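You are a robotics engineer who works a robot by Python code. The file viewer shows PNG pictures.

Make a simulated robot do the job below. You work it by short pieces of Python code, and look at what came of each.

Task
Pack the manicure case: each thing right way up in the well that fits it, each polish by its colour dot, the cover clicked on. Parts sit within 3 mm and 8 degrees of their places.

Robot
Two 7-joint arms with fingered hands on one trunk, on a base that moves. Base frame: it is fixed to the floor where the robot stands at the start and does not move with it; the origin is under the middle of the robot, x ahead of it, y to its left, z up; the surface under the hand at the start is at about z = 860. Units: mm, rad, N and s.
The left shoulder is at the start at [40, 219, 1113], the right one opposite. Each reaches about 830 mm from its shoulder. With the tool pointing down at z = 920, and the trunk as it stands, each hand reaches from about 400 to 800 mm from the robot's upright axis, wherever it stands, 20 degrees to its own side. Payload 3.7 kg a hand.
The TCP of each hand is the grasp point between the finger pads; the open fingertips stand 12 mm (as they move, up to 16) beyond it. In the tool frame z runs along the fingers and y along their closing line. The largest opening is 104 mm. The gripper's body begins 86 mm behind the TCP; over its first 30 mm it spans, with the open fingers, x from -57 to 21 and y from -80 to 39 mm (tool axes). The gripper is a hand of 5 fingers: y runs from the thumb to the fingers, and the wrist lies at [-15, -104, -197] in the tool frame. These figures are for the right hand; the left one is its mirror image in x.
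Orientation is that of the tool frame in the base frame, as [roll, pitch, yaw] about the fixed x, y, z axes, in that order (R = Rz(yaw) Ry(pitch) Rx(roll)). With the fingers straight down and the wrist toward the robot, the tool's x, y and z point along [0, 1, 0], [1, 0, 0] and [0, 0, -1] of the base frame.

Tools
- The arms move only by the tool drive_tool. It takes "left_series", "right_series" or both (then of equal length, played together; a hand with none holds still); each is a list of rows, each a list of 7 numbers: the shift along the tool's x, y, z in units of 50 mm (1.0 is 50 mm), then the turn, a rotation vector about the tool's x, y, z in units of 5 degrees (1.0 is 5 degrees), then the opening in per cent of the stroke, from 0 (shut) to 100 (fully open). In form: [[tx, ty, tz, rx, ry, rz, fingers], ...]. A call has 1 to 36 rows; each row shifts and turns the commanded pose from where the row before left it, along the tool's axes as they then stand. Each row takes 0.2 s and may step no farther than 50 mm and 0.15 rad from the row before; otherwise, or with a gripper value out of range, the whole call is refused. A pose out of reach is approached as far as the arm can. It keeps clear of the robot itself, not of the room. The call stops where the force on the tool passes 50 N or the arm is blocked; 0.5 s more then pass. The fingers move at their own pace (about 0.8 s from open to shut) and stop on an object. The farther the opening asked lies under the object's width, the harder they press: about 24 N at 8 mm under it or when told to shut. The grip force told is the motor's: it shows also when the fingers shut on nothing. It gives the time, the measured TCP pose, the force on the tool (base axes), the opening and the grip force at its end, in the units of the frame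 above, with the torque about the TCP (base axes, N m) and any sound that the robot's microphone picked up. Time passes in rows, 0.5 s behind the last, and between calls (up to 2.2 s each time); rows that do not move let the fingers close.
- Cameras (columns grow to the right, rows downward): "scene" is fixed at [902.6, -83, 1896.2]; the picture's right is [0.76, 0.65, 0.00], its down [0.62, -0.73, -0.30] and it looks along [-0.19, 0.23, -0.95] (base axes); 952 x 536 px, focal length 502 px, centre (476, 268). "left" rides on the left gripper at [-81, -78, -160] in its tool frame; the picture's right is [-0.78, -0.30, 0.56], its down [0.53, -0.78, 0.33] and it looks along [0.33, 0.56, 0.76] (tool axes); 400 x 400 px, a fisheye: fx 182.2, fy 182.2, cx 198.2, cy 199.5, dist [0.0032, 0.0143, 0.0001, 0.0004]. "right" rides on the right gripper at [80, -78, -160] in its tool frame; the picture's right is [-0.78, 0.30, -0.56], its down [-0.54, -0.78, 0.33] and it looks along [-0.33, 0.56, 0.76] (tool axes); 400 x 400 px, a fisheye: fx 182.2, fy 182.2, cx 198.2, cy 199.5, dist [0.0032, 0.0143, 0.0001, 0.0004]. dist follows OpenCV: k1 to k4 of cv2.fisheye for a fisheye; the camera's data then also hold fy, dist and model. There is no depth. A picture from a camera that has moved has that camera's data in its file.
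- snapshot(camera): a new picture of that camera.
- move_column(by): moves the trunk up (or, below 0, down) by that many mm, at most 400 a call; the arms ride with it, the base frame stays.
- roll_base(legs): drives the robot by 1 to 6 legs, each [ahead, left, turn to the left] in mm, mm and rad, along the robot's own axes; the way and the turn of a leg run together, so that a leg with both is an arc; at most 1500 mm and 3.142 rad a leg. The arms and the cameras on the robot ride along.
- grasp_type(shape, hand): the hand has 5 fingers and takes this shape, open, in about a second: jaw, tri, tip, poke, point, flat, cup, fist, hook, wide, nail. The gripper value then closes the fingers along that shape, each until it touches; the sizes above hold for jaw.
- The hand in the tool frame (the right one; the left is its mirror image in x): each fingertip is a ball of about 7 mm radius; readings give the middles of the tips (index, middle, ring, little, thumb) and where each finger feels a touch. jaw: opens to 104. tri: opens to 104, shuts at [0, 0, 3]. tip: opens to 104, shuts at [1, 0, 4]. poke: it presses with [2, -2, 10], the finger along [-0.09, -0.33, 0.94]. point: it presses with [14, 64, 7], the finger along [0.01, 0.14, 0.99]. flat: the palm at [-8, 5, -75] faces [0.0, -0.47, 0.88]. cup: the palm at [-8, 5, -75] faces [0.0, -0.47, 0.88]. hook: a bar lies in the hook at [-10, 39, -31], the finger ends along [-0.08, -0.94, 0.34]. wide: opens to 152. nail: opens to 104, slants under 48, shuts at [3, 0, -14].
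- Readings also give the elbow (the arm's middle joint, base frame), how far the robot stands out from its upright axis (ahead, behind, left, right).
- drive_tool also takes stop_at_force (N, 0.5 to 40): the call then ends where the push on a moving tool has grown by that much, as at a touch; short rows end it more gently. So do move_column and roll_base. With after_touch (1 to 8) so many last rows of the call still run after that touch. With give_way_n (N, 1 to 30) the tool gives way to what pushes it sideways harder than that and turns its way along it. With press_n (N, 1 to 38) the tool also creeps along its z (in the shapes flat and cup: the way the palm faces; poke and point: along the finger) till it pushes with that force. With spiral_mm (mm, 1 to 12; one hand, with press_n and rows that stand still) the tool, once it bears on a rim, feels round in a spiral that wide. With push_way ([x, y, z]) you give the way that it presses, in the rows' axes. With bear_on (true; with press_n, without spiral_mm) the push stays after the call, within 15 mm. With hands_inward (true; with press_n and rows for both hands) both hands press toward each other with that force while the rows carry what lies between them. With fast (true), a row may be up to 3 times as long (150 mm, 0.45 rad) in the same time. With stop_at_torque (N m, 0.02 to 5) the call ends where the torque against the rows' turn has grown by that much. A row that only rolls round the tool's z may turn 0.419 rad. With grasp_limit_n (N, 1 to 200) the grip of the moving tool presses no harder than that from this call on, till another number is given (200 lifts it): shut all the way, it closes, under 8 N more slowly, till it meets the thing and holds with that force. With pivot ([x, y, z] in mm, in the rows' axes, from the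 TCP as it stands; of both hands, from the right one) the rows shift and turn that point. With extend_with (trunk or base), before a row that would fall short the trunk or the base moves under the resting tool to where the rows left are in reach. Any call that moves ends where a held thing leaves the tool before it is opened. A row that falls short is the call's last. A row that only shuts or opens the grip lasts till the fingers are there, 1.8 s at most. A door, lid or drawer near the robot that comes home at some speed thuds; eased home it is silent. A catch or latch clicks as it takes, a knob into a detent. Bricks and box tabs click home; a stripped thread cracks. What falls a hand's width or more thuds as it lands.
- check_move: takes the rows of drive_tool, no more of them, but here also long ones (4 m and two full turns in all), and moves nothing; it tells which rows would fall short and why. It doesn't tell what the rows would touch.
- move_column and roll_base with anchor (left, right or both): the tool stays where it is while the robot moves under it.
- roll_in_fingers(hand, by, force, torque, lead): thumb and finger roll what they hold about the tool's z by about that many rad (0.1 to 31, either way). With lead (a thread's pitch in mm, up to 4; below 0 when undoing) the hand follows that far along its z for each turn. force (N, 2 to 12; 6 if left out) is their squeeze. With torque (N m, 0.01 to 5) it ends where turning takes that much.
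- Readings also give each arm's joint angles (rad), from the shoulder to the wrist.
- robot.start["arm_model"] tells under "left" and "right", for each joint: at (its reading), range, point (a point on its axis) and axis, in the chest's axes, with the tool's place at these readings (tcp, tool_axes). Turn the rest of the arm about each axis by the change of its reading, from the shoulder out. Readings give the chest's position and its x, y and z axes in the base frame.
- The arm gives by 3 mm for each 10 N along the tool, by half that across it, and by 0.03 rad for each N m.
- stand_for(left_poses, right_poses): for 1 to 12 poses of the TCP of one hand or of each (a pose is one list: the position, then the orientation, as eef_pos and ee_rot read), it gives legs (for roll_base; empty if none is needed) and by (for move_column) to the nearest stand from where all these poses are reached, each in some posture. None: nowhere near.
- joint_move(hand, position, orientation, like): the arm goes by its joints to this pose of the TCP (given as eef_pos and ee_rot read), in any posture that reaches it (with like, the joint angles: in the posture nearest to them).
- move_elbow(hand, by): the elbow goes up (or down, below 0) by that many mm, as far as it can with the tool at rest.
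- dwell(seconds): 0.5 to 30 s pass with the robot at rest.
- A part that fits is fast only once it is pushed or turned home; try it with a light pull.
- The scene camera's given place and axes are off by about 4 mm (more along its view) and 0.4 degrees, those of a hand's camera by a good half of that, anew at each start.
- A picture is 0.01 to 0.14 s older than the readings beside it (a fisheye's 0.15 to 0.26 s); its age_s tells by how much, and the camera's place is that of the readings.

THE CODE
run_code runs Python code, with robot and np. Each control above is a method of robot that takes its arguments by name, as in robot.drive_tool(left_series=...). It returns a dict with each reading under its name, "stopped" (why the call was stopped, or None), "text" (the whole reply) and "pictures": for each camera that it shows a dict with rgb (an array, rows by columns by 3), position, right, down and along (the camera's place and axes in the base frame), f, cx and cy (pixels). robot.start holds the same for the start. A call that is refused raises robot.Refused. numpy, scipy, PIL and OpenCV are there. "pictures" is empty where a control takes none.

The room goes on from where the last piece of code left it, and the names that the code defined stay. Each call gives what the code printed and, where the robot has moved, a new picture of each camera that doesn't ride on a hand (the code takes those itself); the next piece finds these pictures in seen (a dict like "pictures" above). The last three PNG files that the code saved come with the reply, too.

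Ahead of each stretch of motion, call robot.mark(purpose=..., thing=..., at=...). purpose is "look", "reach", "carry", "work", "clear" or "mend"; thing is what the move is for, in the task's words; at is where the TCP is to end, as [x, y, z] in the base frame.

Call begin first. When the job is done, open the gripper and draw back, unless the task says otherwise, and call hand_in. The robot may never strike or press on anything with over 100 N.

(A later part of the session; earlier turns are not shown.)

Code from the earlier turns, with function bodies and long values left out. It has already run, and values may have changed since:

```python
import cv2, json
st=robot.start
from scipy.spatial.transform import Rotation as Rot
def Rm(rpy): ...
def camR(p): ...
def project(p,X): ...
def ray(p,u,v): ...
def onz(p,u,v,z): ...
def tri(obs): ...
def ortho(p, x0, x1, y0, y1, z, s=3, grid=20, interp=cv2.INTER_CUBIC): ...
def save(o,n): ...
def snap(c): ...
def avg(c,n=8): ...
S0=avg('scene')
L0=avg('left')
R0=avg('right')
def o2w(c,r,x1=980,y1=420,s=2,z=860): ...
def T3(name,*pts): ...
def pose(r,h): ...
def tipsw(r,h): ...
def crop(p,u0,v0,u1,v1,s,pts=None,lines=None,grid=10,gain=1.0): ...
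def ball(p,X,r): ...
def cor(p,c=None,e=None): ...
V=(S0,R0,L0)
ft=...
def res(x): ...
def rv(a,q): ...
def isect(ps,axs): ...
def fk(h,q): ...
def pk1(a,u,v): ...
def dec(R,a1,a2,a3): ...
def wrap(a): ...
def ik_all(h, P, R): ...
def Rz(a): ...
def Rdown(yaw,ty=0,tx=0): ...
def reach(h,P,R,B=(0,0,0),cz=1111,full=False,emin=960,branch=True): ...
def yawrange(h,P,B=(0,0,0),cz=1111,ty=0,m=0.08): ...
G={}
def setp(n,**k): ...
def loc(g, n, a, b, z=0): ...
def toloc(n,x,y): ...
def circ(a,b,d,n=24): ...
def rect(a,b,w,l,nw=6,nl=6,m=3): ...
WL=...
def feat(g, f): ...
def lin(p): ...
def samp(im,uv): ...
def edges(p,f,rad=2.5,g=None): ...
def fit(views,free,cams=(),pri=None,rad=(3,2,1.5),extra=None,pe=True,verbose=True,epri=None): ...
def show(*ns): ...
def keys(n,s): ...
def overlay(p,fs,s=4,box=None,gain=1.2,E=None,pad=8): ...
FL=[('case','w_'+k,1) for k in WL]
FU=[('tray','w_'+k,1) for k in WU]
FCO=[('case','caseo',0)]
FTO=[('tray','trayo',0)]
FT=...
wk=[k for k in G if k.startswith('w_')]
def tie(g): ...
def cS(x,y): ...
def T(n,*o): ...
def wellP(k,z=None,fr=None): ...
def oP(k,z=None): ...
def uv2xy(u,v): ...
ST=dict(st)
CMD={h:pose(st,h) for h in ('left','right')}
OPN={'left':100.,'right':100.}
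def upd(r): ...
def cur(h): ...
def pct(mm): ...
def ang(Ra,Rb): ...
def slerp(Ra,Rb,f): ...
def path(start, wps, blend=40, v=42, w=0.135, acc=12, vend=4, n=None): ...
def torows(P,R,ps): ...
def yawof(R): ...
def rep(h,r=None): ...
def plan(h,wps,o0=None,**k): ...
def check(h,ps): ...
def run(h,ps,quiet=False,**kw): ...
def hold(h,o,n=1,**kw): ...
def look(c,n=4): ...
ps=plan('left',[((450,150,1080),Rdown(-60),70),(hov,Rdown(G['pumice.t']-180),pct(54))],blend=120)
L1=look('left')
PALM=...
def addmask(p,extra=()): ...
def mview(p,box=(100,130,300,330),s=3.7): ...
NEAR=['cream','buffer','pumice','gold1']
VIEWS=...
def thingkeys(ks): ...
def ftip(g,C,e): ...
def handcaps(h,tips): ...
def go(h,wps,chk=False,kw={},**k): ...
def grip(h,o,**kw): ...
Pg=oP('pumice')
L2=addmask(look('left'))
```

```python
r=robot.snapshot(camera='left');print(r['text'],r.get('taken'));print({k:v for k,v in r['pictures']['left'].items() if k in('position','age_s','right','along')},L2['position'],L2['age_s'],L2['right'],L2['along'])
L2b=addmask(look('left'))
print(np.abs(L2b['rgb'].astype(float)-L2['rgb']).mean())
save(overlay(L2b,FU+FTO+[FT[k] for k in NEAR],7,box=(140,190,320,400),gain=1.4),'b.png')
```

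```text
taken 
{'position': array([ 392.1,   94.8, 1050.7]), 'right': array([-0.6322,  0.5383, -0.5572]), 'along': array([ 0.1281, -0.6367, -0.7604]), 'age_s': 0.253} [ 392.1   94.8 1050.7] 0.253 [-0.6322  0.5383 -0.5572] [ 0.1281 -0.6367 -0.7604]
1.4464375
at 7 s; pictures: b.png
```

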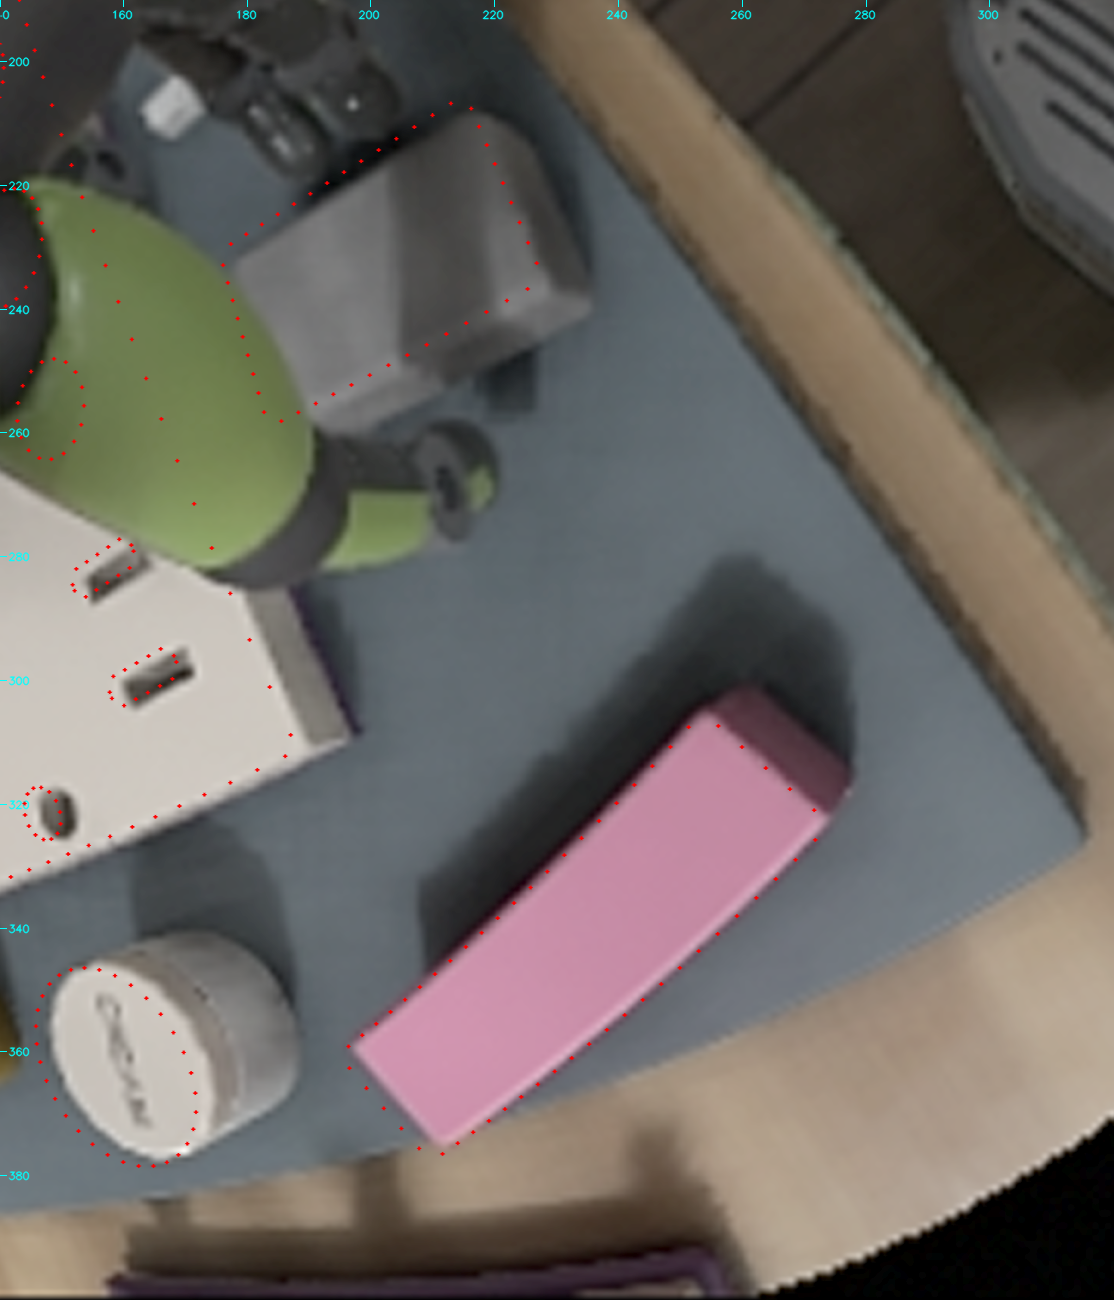

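```python
r=grip('left',pct(36-10),n=2,grasp_limit_n=14)
L3=addmask(look('left'));print(L3['age_s'])
save(overlay(L3,FU+FTO+[FT[k] for k in NEAR],7,box=(140,190,320,400),gain=1.4),'b.png')
```

```text
left t=8.4 P [441.5  -5.1 891.5] yaw -109.6 err [-0.1  0.   0.2] [0. 0. 0.] F [-0.4, -0.2, 0.0] open 33.1 grip 13.8 | stopped: None
    left_mean force: [0.01, -0.3, -0.31]
    left_touch: [[-8.7, 19.8, 4.6], [9.2, 17.1, 4.4], -, -, [0.6, -19.4, 2.1]]
    right_mean force: [-0.13, -0.12, -0.14]
    left joints allow a turn about the tool's z of: [2.269, -3.491]
   tips [[-9.2, 23.0, 4.3], [9.7, 23.0, 3.9], [24.7, -6.7, -60.5], [36.3, -7.1, -67.1], [-0.2, -24.7, 2.3]]
0.252
at 8 s; pictures: scene, b.png
```

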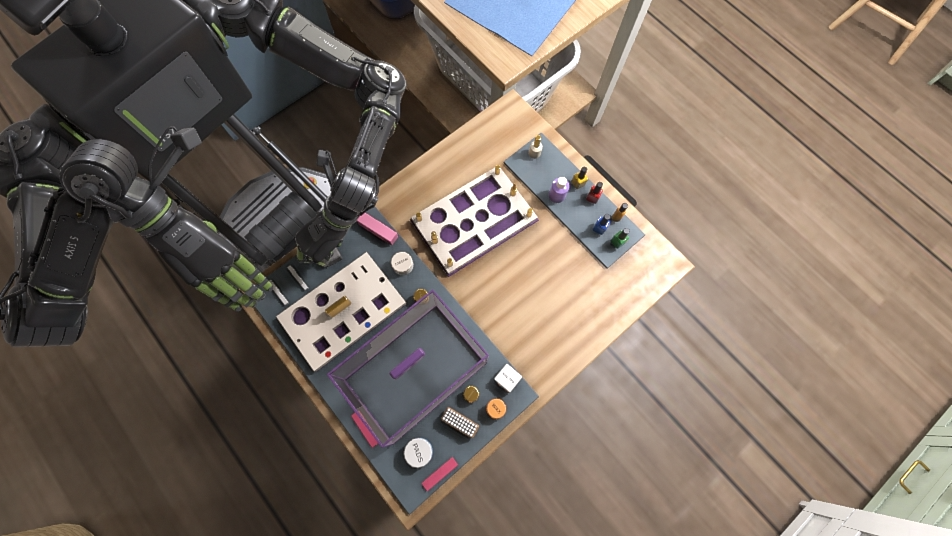

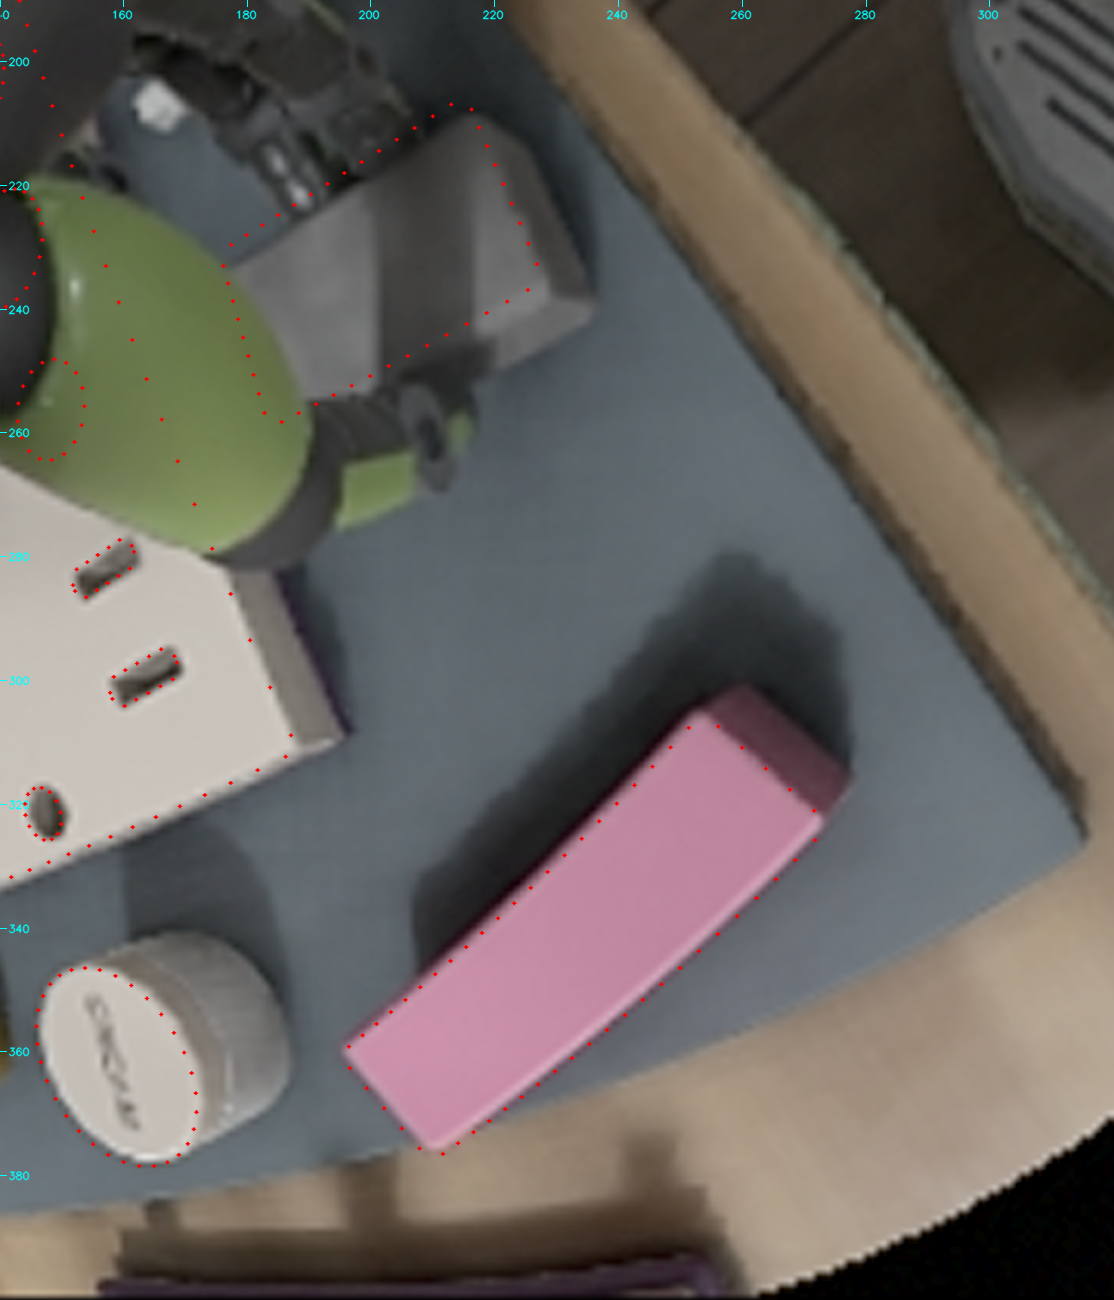

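```python
L1['epri']=np.array([15,15,15,4,4,4.])
def clone(k,n):
    for c in 'xyzt': G[n+'.'+c]=G[k+'.'+c]
    FT[n]=(n,)+FT[k][1:]
clone('pumice','pumiceH')
VIEWS.append((L3,FU+FTO+[FT[k] for k in ['cream','buffer','pumiceH']]))
E=fit(VIEWS,keys('case','xyzt')+keys('tray','xyzt')+thingkeys(NEAR)+keys('pumiceH','xyzt')+keys('caseo','wl')+keys('trayo','abwl'),cams=('scene','right','left'),extra=lambda g,C,e:np.r_[ftip(g,C,e),(g['pumiceH.z']-g['pumice.z'])/.2],rad=(2.5,1.5))
show('case','tray',*NEAR,'pumiceH',*['s_'+k for k in NEAR]);print([p['e'].round(2) for p in (R0,L0,L1,L3)])
save(overlay(L3,FU+FTO+[FT[k] for k in ['cream','buffer','pumiceH']],7,box=(140,190,320,400),gain=1.4),'b.png')
def inhand(h,n):
    P,R=cur(h);return R.T@(oP(n)-P),R.T@Rz(np.radians(G[n+'.t']))
HO=inhand('left','pumiceH');print(HO[0].round(2),G['pumiceH.t']-180-yawof(cur('left')[1]))
# mat height from its corner
print(tri([(cor(L3),315.3,324.5),(cor(R0),27.7,206),(cor(L0),333.5,228.2),(cor(S0),370,201.3)]))
```

```text
fit [('scene', 861, 0.22), ('right', 791, 0.24), ('left', 784, 0.26), ('left', 267, 0.27), ('left', 180, 0.33)]
scene [ 3.4 13.5 -2.8  2.1 -0.7  1.7] [2.3 2.2 1.9 2.3 2.5 0.9]
right [-5.3  0.2 -5.8  2.1  0.5 -3. ] [2.3 2.2 1.7 0.8 0.8 1. ]
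left [-5.2 -2.2 -0.8  2.  -2.2  0.9] [1.9 1.5 1.5 0.5 0.6 0.7]
case x=629.6(0.5) y=258.5(0.5) z=882.2(0.9) t=-16.1(0.1)
tray x=555.8(0.5) y=-76.2(0.5) z=887.4(0.8) t=-11.1(0.1)
cream x=582.8(0.5) y=78.0(0.5) z=897.3(0.9) t=0.0(0.0)
buffer x=487.7(0.5) y=102.1(0.4) z=894.3(0.9) t=97.3(0.2)
pumice x=441.5(0.5) y=-6.2(0.4) z=892.1(1.0) t=70.4(0.4)
gold1 x=660.2(0.9) y=50.6(0.6) z=894.7(1.2) t=0.0(0.0)
pumiceH x=440.5(1.0) y=-7.1(1.3) z=892.1(1.0) t=69.6(3.2)
s_cream w=42.6(0.2)
s_buffer w=88.2(0.4) l=23.8(0.1)
s_pumice w=56.8(0.4) l=35.9(0.3)
s_gold1 w=28.4(0.5)
[array([-0.57,  0.31, -0.33,  0.16,  0.14, -0.08]), array([-0.08, -0.05, -0.55,  0.15, -0.02,  0.31]), array([-2.62,  1.84, -0.96,  0.2 ,  0.63,  1.91]), array([-0.15,  0.17,  0.47, -0.01, -0.02, -0.33])]
[-0.28  2.19 -0.6 ] -0.8220346042091506
(array([424.26484529, 139.37780333, 867.10250486]), [0.7369725121129128, 1.5046831846383724, 1.8376154933527236, 1.7219847660350305])
at 8 s; pictures: b.png
```

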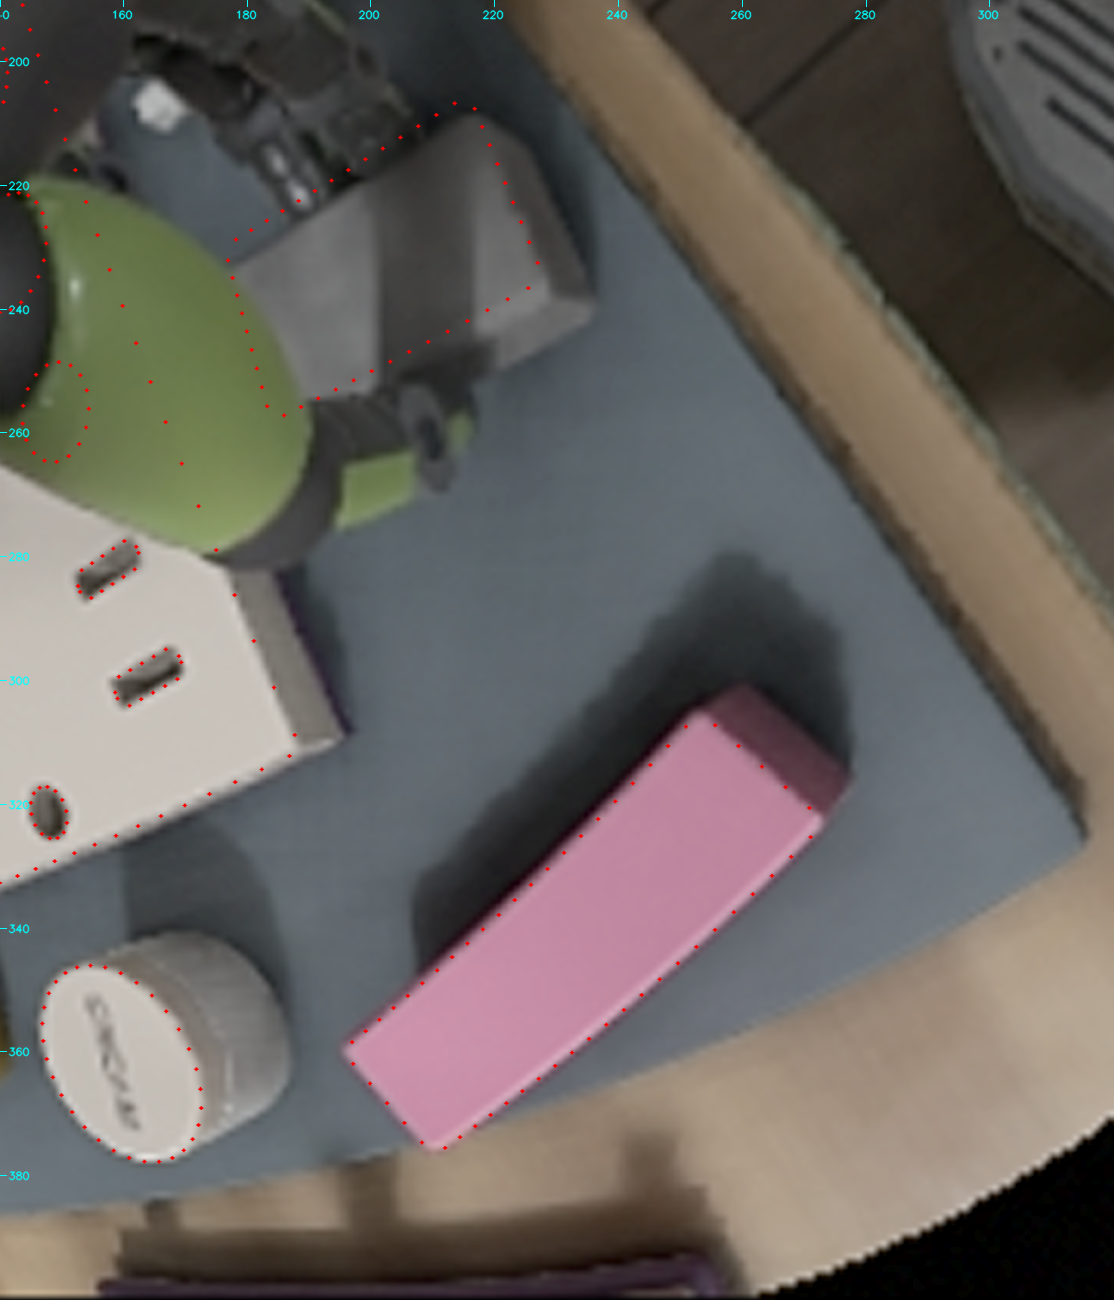

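```python
_edges=edges
def edges(p,f,rad=2.5,g=None):
    d=_edges(p,f,rad,g)
    if len(f)>4:
        k=d['wall'] if f[4]=='wall' else ~d['wall']
        d={a:(b[k] if a!='f' else b) for a,b in d.items()};d['sig']=np.full(len(d['sig']),.3)
    return d
def go(h,wps,chk=False,kw={},rest=1,**k):
    CMD[h]=cur(h);ps=plan(h,wps,**k);ps+= [ps[-1]]*rest
    if chk:
        t=check(h,ps)
        if not t.startswith('every row is in reach'): print(t);raise RuntimeError('reach')
    return run(h,ps,**kw)
ZM=869.3
HO=(np.array([.3,-.85,-.6]),cur('left')[1].T@Rz(np.radians(yawof(cur('left')[1]))))
def tcp_for(HO,Ptop,t):
    R=Rz(np.radians(t))@HO[1].T;return np.array(Ptop,float)-R@HO[0],R
H={'pumice':G['pumice.z']-ZM}
Pt,Rt=tcp_for(HO,wellP('pumice',G['case.z']+7+H['pumice']),G['case.t'])
robot.mark(purpose='carry',thing='pumice stone',at=(Pt-[0,0,17]).tolist())
P,R=cur('left')
go('left',[(P+[0,0,75],R),(np.r_[Pt[:2],966],Rt),(Pt,Rt)],blend=[55,40],chk=True,vend=3)
print(ST['left_fingertips'])
L4=addmask(look('left'))
def place_model(h,n,HO,k):
    P,R=cur(h);X=P+R@HO[0];Ro=R@HO[1]
    setp(n,x=X[0],y=X[1],z=X[2],t=np.degrees(np.arctan2(Ro[1,0],Ro[0,0])))
    for c in 'wl':
        if 's_'+k+'.'+c in G: G['b_'+k+'.'+c]=G['s_'+k+'.'+c]
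    G['b_'+k+'.h']=-H[k]
    return [(n,'s_'+k,0,0,'nowall'),(n,'b_'+k,0,0,'wall')]
FH=place_model('left','held',HO,'pumice')
save(overlay(L4,FL+FCO+FH,7,box=(130,150,330,335),gain=1.3),'b.png')
```

```text
left t=13.3 P [604.2 325.  912.6] yaw -16.1 err [ 1.4 -3.   1.2] [-0.2  -0.06 -0.03] F [0.0, 0.1, -0.7] open 33.3 grip 13.8 | stopped: None
    left_touch: [[-8.4, 19.0, 3.5], [9.7, 17.7, 4.3], -, -, [-0.2, -18.5, 3.6]]
    left joints allow a turn about the tool's z of: [1.222, -2.443]
[[-9.2, 23.0, 4.3], [9.7, 23.0, 3.9], [25.3, -4.6, -65.6], [36.8, -5.8, -71.1], [-0.2, -24.7, 2.3]]
at 13 s; pictures: scene, b.png
```

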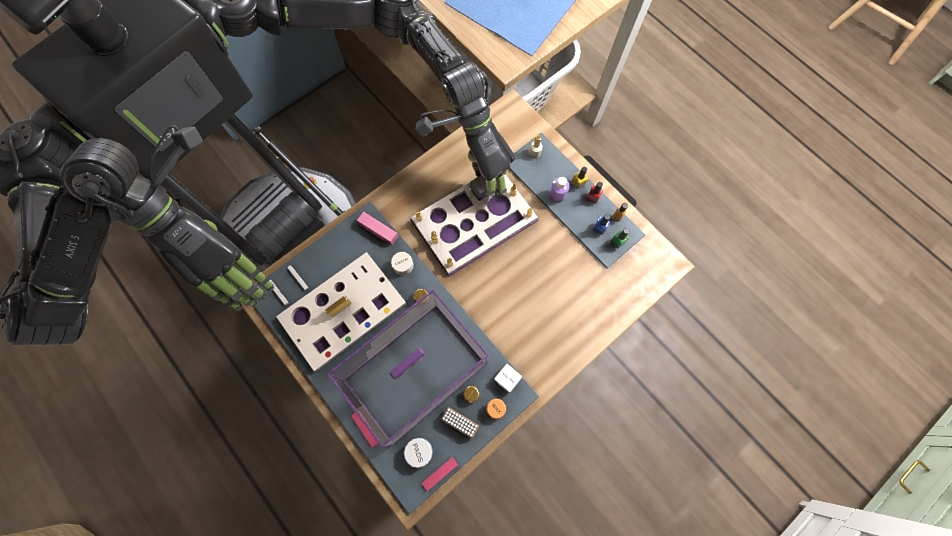

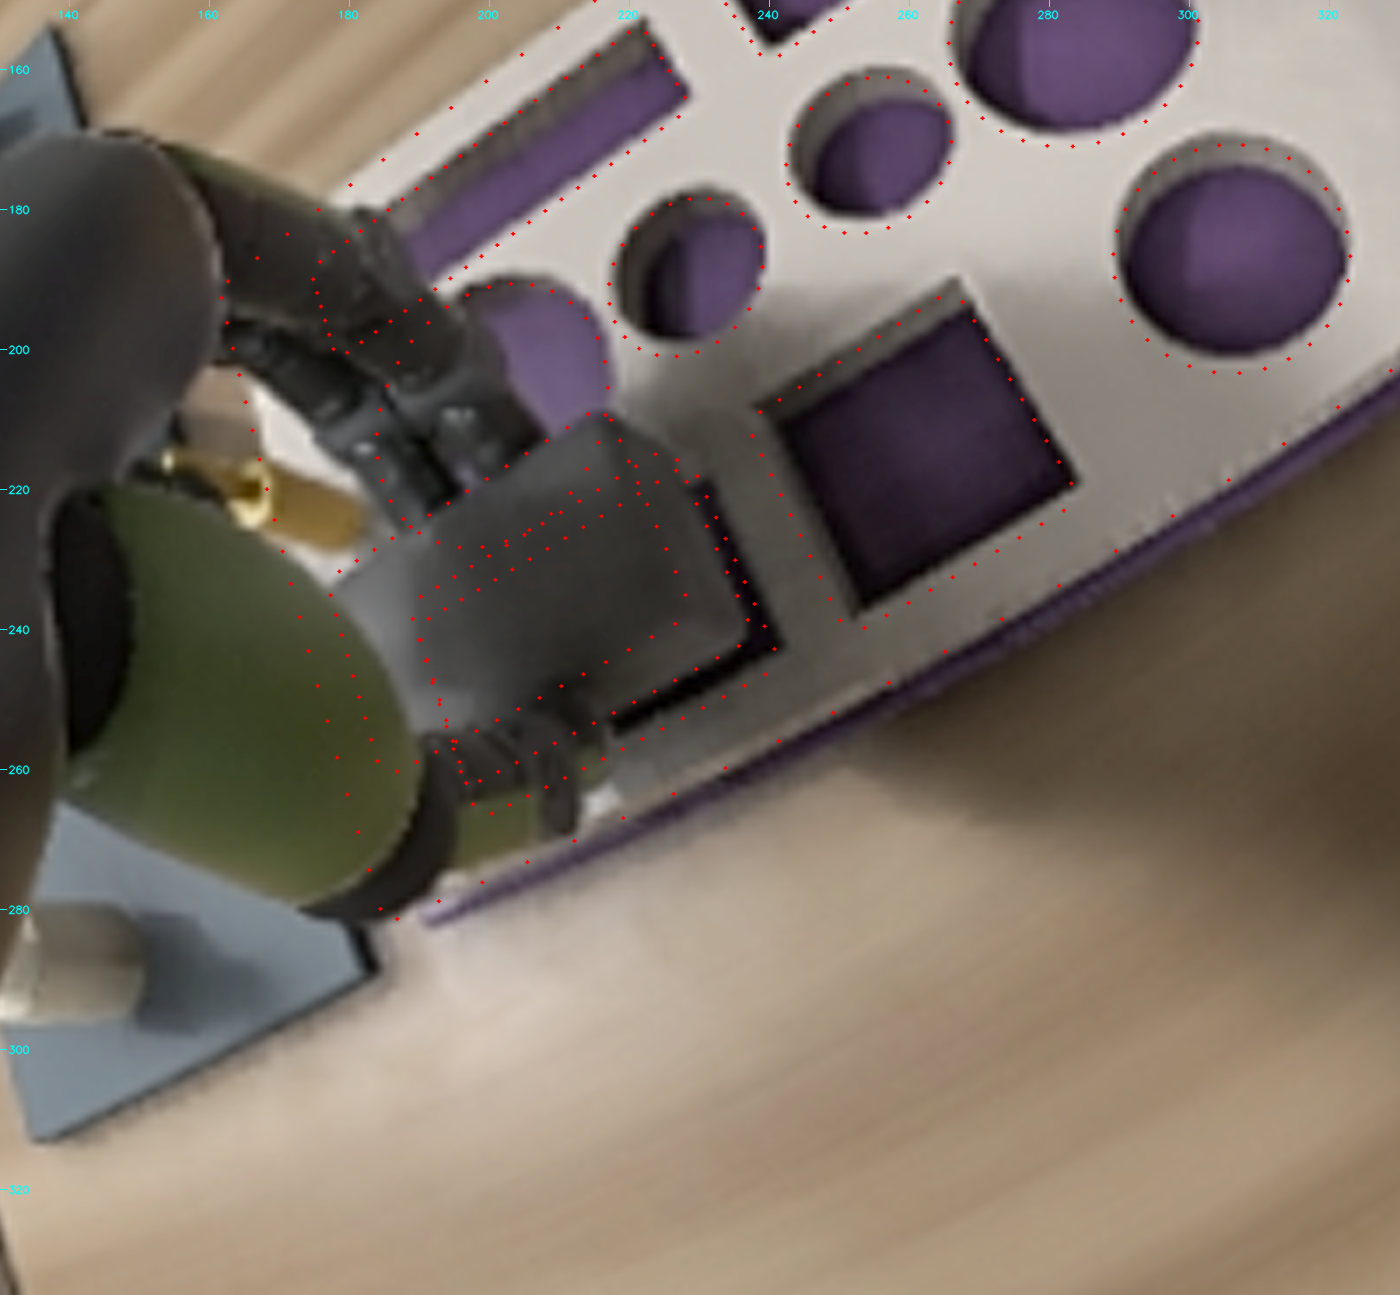

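```python
_edges2=edges
def edges(p,f,rad=2.5,g=None):
    if 'mask2' in p and not f[0].startswith('held'):
        lin(p);q=dict(p);q['mask']=p['mask2'];return _edges2(q,f,rad,g)
    return _edges2(p,f,rad,g)
def prism(fr,sh,h0,h1,grow=1.5):
    X,N=feat(G,(fr,sh,0));X=X+N*(grow+(1.5 if sh+'.l' in G else 0));X[:,2]=G[fr+'.z'];return np.vstack([X+[0,0,h0],X+[0,0,h1]])
def cyl(c,r,z0,z1):
    t=np.linspace(0,2*np.pi,16)[:,None];Q=np.array(c[:2])+r*np.c_[np.cos(t),np.sin(t)];return np.vstack([np.c_[Q,np.full(16,z0)],np.c_[Q,np.full(16,z1)]])
def posts():
    z=G['case.z'];return [cyl(loc(G,'case',a,b),6.5,z,z+26) for a in(-102.5,102.5) for b in (-61.5,61.5)]+[cyl(loc(G,'case',a,0),7.5,z,z+46) for a in(-102,102)]
def occl(p,solids):
    q=cor(p);m=np.zeros(p['rgb'].shape[:2],np.uint8)
    for X in solids: cv2.fillConvexPoly(m,cv2.convexHull(project(q,X).round().astype(np.int32)),1)
    p['mask2']=cv2.dilate(m,np.ones((3,3),np.uint8))|p.get('mask',0);return p
occl(L4,posts()+[prism('held','s_pumice',0,-H['pumice'])])
VIEWS.append((L4,FL+FCO))
wl=[k for k in wk if k.split('.')[0][2:] in WL]
E=fit(VIEWS,keys('case','xyzt')+keys('tray','xyzt')+thingkeys(NEAR)+wl+keys('caseo','wl')+keys('trayo','abwl'),cams=('scene','right','left'),extra=lambda g,C,e:np.r_[ftip(g,C,e),tie(g),(g['pumiceH.z']-g['pumice.z'])/.2],rad=(2.5,1.5))
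show('case','caseo','tray',*NEAR,*['w_'+k for k in WL]);print([p['e'].round(2) for p in (R0,L0,L1,L3,L4)])
fit([(L4,FH)],keys('held','xyt'),pe=False,rad=(1.5,1.2),pri={'held.t':(G['held.t'],1)});print(inhand('left','held')[0].round(2));show('held');print(wellP('pumice'))
save(overlay(L4,FL+FCO+FH,7,box=(160,110,360,295),gain=1.3),'b.png')
```

```text
fit [('scene', 860, 0.25), ('right', 791, 0.22), ('left', 785, 0.28), ('left', 267, 0.26), ('left', 180, 0.36), ('left', 282, 0.28)]
scene [ 2.4 14.3  0.8  1.1 -0.1  1.2] [2.3 2.2 1.6 2.3 2.5 0.9]
right [-7.5  1.6 -3.8  2.   0.2 -2.9] [2.2 2.1 1.5 0.8 0.7 0.8]
left [-2.  -1.8  0.6  1.6 -1.3  1. ] [1.5 1.4 1.3 0.4 0.4 0.4]
case x=630.8(0.4) y=257.7(0.5) z=881.8(0.5) t=-16.4(0.1)
caseo a=0.0(0.0) b=0.0(0.0) w=231.8(0.4) l=152.1(0.3)
tray x=555.8(0.5) y=-77.0(0.4) z=887.3(0.4) t=-11.3(0.1)
cream x=583.4(0.4) y=77.2(0.4) z=897.1(0.5) t=0.0(0.0)
buffer x=488.3(0.4) y=101.6(0.3) z=894.0(0.6) t=97.1(0.1)
pumice x=441.7(0.4) y=-6.6(0.3) z=892.1(0.2) t=70.2(0.4)
gold1 x=660.6(0.9) y=49.4(0.5) z=894.5(1.0) t=0.0(0.0)
w_buffer a=44.5(0.4) b=49.8(0.2) w=91.0(0.8) l=26.1(0.3)
w_brush a=-54.0(0.3) b=49.7(0.2) w=73.1(0.5) l=29.4(0.2)
w_pads a=61.4(0.3) b=5.1(0.3) w=52.7(0.4)
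w_gold1 a=15.6(0.2) b=6.0(0.3) w=31.0(0.2)
w_gold2 a=-24.1(0.2) b=5.8(0.2) w=31.0(0.2)
w_cream a=-66.0(0.2) b=2.9(0.2) w=45.0(0.2)
w_pumice a=59.5(0.4) b=-45.9(0.2) w=61.2(0.6) l=39.2(0.3)
w_tips a=-3.4(0.2) b=-45.8(0.2) w=41.3(0.3) l=41.3(0.2)
w_wax a=-63.9(0.2) b=-46.9(0.2) w=38.0(0.2)
[array([-0.8 ,  0.48, -0.22,  0.19,  0.18, -0.08]), array([ 0.53,  0.29, -0.85,  0.4 , -0.28,  0.57]), array([-3.36,  1.85,  0.35,  0.36,  0.3 ,  1.99]), array([ 0.18,  0.11,  0.83, -0.01, -0.18, -0.34]), array([-0.8 , -0.37,  0.01, -0.3 ,  0.44, -0.25])]
fit [('left', 18, 0.34)]
[ 1.64 -1.32 -0.6 ]
held x=603.4(0.2) y=326.9(0.2) z=913.2(0.0) t=-15.5(0.6)
[603.53333802 327.71672245 881.81392129]
at 13 s; pictures: b.png
```

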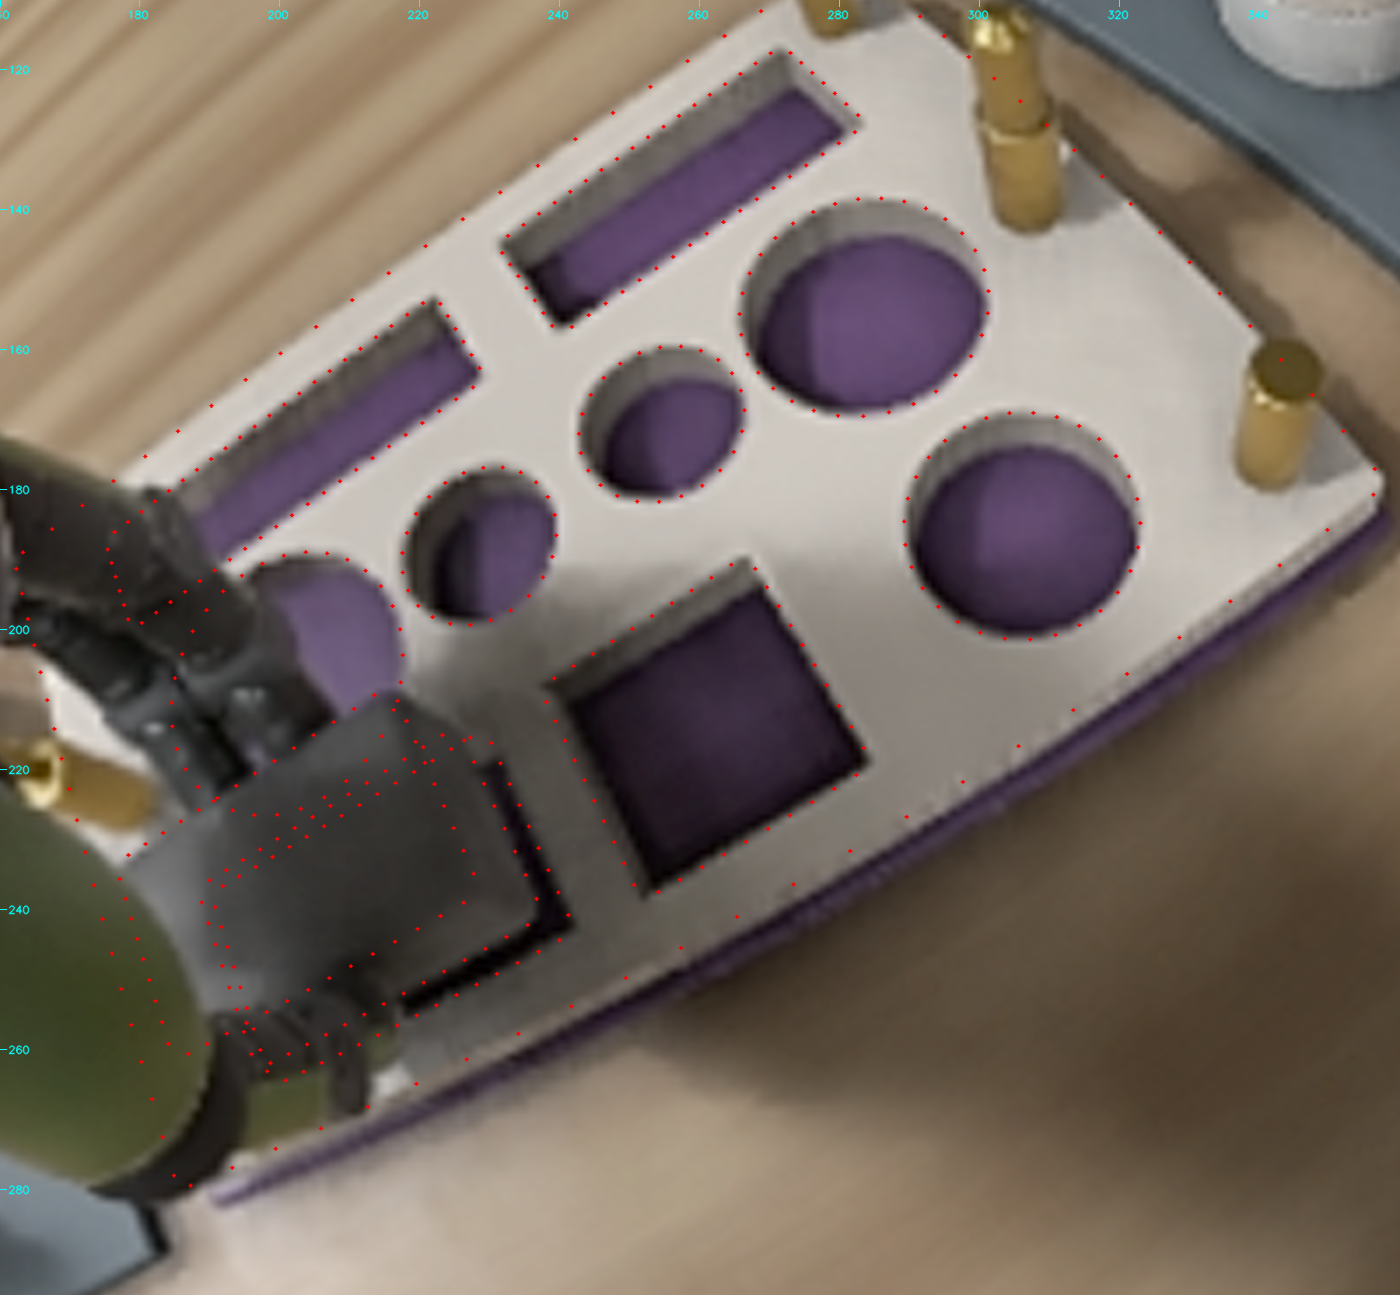

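```python
def floorfit(p,fr,ks,h0):
    fs=[]
    for k in ks:
        for c in 'abwl':
            if 'w_%s.%s'%(k,c) in G: G['f_%s.%s'%(k,c)]=G['w_%s.%s'%(k,c)]
        G['f_%s.h'%k]=h0;fs.append((fr,'f_'+k,1,-1,'wall'))
    fit([(p,fs)],['f_%s.h'%k for k in ks],pe=False,rad=(1.5,1.2),verbose=False);return [round(G['f_%s.h'%k],1) for k in ks]
print(floorfit(L4,'case',['buffer','brush','gold2','cream','wax','tips'],-10.))
print(floorfit(L0,'tray',['red','remover','base','yellow'],-14.),floorfit(L1,'tray',['yellow','blue'],-14.))
```

```text
[np.float64(-9.5), np.float64(-11.1), np.float64(-11.0), np.float64(-11.3), np.float64(-10.9), np.float64(-10.8)]
[np.float64(-12.0), np.float64(-12.5), np.float64(-12.1), np.float64(-1.7)] [np.float64(-12.2), np.float64(-12.2)]
at 13 s; pictures: none, as the robot has not moved
```

```python
def lower(h,dxy,steps,dyaw=0,force=4,Rn=None,**kw):
    CMD[h]=cur(h);P,R=CMD[h];R2=Rz(np.radians(dyaw))@R if Rn is None else Rn;z=np.cumsum(steps);ps=[]
    for i,zz in enumerate(z):
        f=min((i+1)/2,1) if len(z)>1 else 1
        ps.append((P+np.r_[np.array(dxy)*f,-zz],slerp(R,R2,f),OPN[h]))
    ps.append(ps[-1])
    return run(h,ps,stop_at_force=force,**kw)
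r=lower('left',(0,1.4),[1.5,2.5,3,3,3,2.5,2,1.5],dyaw=-.4)
L5=addmask(look('left'));FH=place_model('left','held',HO,'pumice')
save(overlay(L5,FL+FCO+FH,7,box=(160,150,300,295),gain=1.5),'b.png')
```

```text
left t=15.3 P [604.2 327.8 891.5] yaw -16.8 err [ 0.   1.4 -2.1] [ 0.14  0.08 -0.23] F [0.5, -1.2, -0.3] open 33.4 grip 14.5 | stopped: None
    left_touch: [[-7.9, 18.6, 3.6], [7.8, 18.4, 4.8], -, -, [-0.2, -19.2, 3.5]]
    left joints allow a turn about the tool's z of: [1.222, -2.443]
at 15 s; pictures: scene, b.png
```

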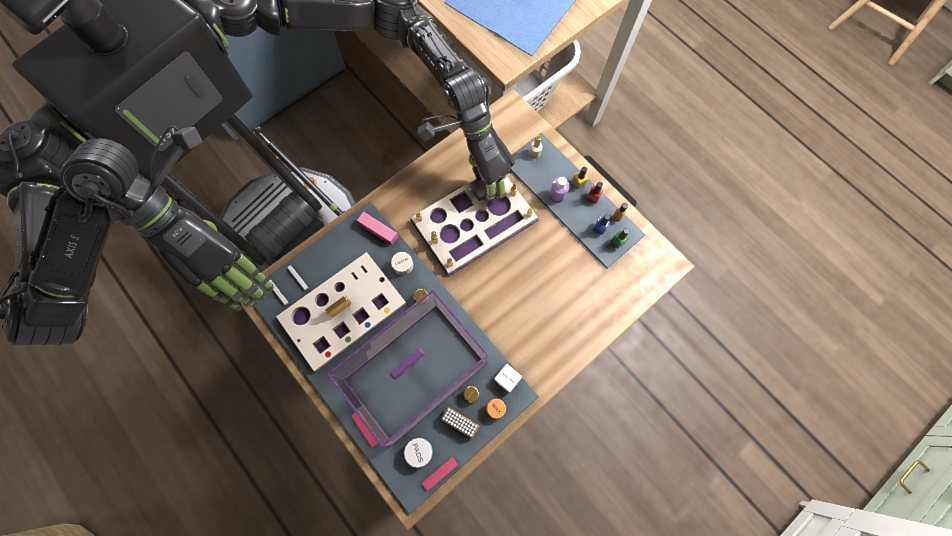

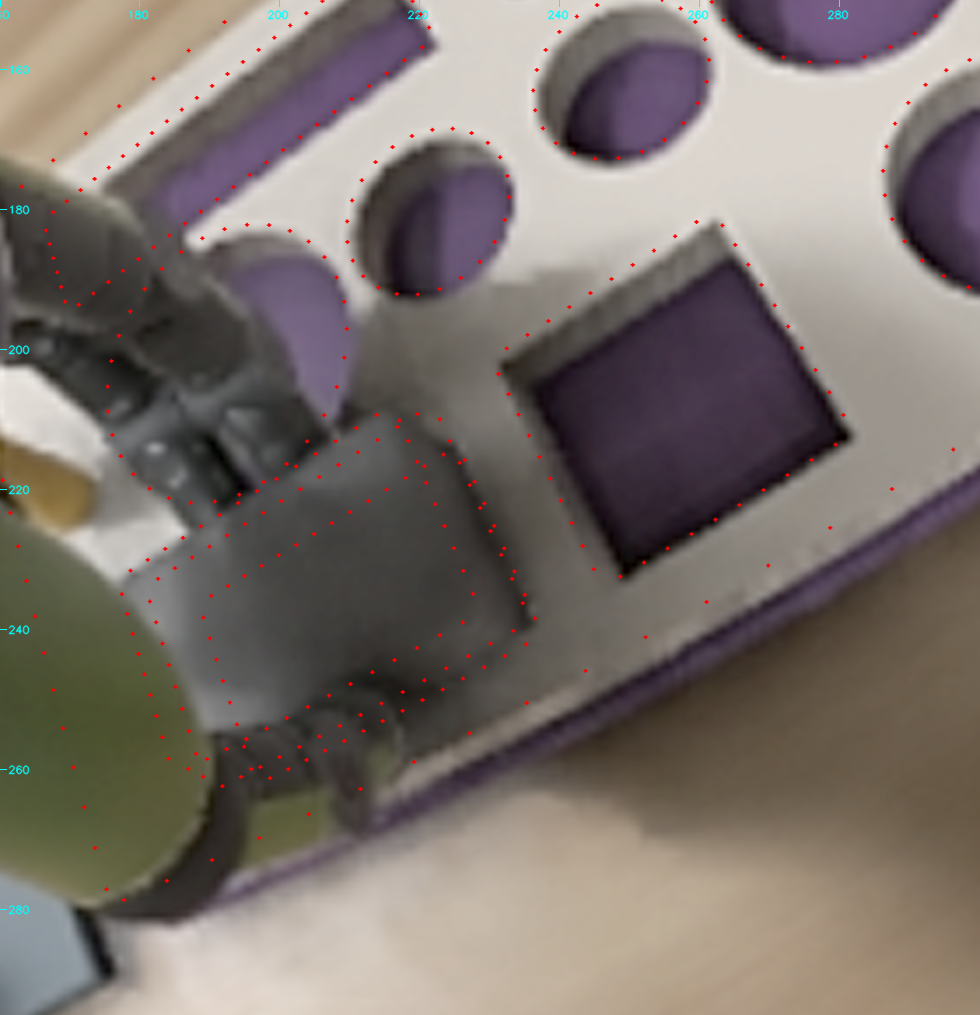

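```python
LOOSE=np.array([4,4,4,3,3,3.])
def locate(p,fs,rad=(3,2,1.5),epri=LOOSE):
    q=dict(p);q['epri']=epri;fit([(q,fs)],[],rad=rad,verbose=False);return q
def tool_seen(q):
    # tool pose that the picture implies
    P,R=pose(q['st'],q['cam']);a=cor(q,e=np.zeros(6));b=cor(q);D=camR(b).T@camR(a)
    return b['position']+D@(P-a['position']),D@R
occl(L5,posts()+[prism('held','s_pumice',0,-H['pumice'])])
for p in (L4,L5):
    q=locate(p,FL+FCO);P,R=tool_seen(q);P0,R0_=pose(p['st'],'left');print(P.round(2),P0,np.degrees(Rot.from_matrix(R@R0_.T).as_rotvec()).round(2),q['e'].round(1), (P0+R0_@[-81,-78,-160]-p['position']).round(1))
print(L4['st']['chest position'],L5['st']['chest position'])
```

```text
[603.81 325.79 913.01] [604.2 325.  912.6] [-0.02  0.08  0.  ] [-0.8  1.3 -0.  -0.8  0.5 -0.4] [-1.1 -1.2  0.5]
[604.64 327.51 893.7 ] [604.2 327.8 891.5] [-0.08 -0.06 -0.14] [ 2.8  0.9  0.9 -1.4 -0.7 -1.6] [-0.3 -0.4 -1. ]
[3.1, 1.1, 1110.2] [3.1, 0.7, 1110.2]
at 15 s; pictures: none, as the robot has not moved
```

```python
for p in (L0,L1,L2,L3,L4,L5):
    P,R=pose(p['st'],'left');print((R.T@(p['position']-P)).round(2),(camR(p)@R).round(4).ravel()[[0,1,2,6,7,8]],p['position'],P)
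P,R=pose(st,'right');print((R.T@(R0['position']-P)).round(2),(camR(R0)@R).round(4))
```

```text
[ -81.34  -77.59 -160.23] [-0.7753 -0.2954  0.5584  0.3359  0.5557  0.7604] [ 376.2  236.  1338.2] [ 453.6  316.8 1177.6]
[ -80.02  -76.7  -160.14] [-0.7775 -0.2964  0.5548  0.331   0.5574  0.7615] [ 393.1   91.9 1116.6] [442.6  -6.7 956.1]
[ -79.98  -77.42 -159.53] [-0.7767 -0.2954  0.5562  0.3335  0.5564  0.7611] [ 392.1   94.8 1050.7] [441.6  -5.1 891.3]
[ -79.94  -77.32 -159.53] [-0.7768 -0.2955  0.556   0.3334  0.5562  0.7613] [ 392.    94.7 1050.9] [441.5  -5.1 891.5]
[ -79.56  -77.32 -159.54] [-0.7761 -0.2966  0.5563  0.3327  0.5568  0.7611] [ 507.5  270.5 1072.1] [604.2 325.  912.6]
[ -80.53  -77.88 -161.05] [-0.7778 -0.2953  0.5547  0.3326  0.5556  0.7621] [ 506.3  273.2 1052.5] [604.2 327.8 891.5]
[  80.02  -78.74 -160.17] [[-0.7759  0.296  -0.5572]
 [-0.5342 -0.778   0.3307]
 [-0.3355  0.5542  0.7617]]
at 15 s; pictures: none, as the robot has not moved
```

```python
EPRI=np.array([1.5,1.5,1.5,.7,.7,.7])
CT={'left':[],'right':[]}
def addct(p):
    P,R=pose(p['st'],p['cam']);CT[p['cam']].append((R.T@(p['position']-P),camR(p)@R))
for p in (L0,L1,L2,L4,L5,R0): addct(p)
def camtool(h):
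    t=np.mean([c[0] for c in CT[h]]+[np.array([80.3*(1 if h=='right' else -1),-77.7,-160])]*3,0);U,_,Vt=np.linalg.svd(np.mean([c[1] for c in CT[h]],0));return t,U@Vt
def tool_seen(p):
    b=cor(p,c=np.zeros(6));t,Rct=camtool(p['cam']);R=camR(b).T@Rct;return b['position']-R@t,R
def look(c,n=4):
    ps=[snap(c) for _ in range(n)];p=dict(ps[0]);p['rgb']=np.clip(np.mean([q['rgb'].astype(float) for q in ps],0)+.5,0,255).astype(np.uint8);p['cam']=c
    p['st']=dict(ST)
    if c!='scene': addct(p);addmask(p)
    return p
def release(h,thing,mm,up=28,shift=(0,0)):
    CMD[h]=cur(h);P,R=CMD[h];o=pct(mm);Q=P+np.r_[shift,up]
    robot.mark(purpose='clear',thing=thing,at=Q.tolist())
    ps=[(P,R,o)]+path((P,R,o),[(Q,R,o)],v=20,acc=10,vend=4);return run(h,ps)
release('left','pumice stone',45,up=30)
robot.mark(purpose='reach',thing='cream jar',at=oP('cream',G['cream.z']-3.5).tolist())
P,R=cur('left');Rc0=Rdown(G['case.t'])
go('left',[(P+[0,-10,45],R),(oP('cream',962)+[0,25,0],Rc0,pct(58)),(oP('cream',930),Rc0)],blend=[35,30],chk=True)
L6=look('left')
G['pumiceP.z']=871.3+H['pumice'];setp('pumiceP',x=wellP('pumice')[0],y=wellP('pumice')[1],t=G['case.t']);FT['pumiceP']=('pumiceP','s_pumice',0,0)
save(overlay(L6,FL+FU+FTO+[FT[k] for k in ['cream','buffer','gold1','pumiceP']],3.2,box=(0,0,400,400),gain=1.4),'a.png')
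S1=look('scene');save(overlay(S1,[FT['pumiceP']]+FL,9),'b.png')
```

```text
left t=17.1 P [603.7 328.4 922.1] yaw -16.7 err [-0.5  0.6  0.6] [-0.23 -0.17  0.11] F [-0.2, -1.0, -0.2] open 44.6 grip 0.0 | stopped: None
    left joints allow a turn about the tool's z of: [1.222, -2.443]
left t=20.1 P [584.8  77.5 928.8] yaw -16.6 err [ 1.4  0.3 -1.2] [ 0.17  0.16 -0.25] F [-0.2, -0.3, -0.2] open 56.5 grip 0.2 | stopped: None
    left joints allow a turn about the tool's z of: [1.745, -2.094]
at 20 s; pictures: scene, a.png, b.png
```

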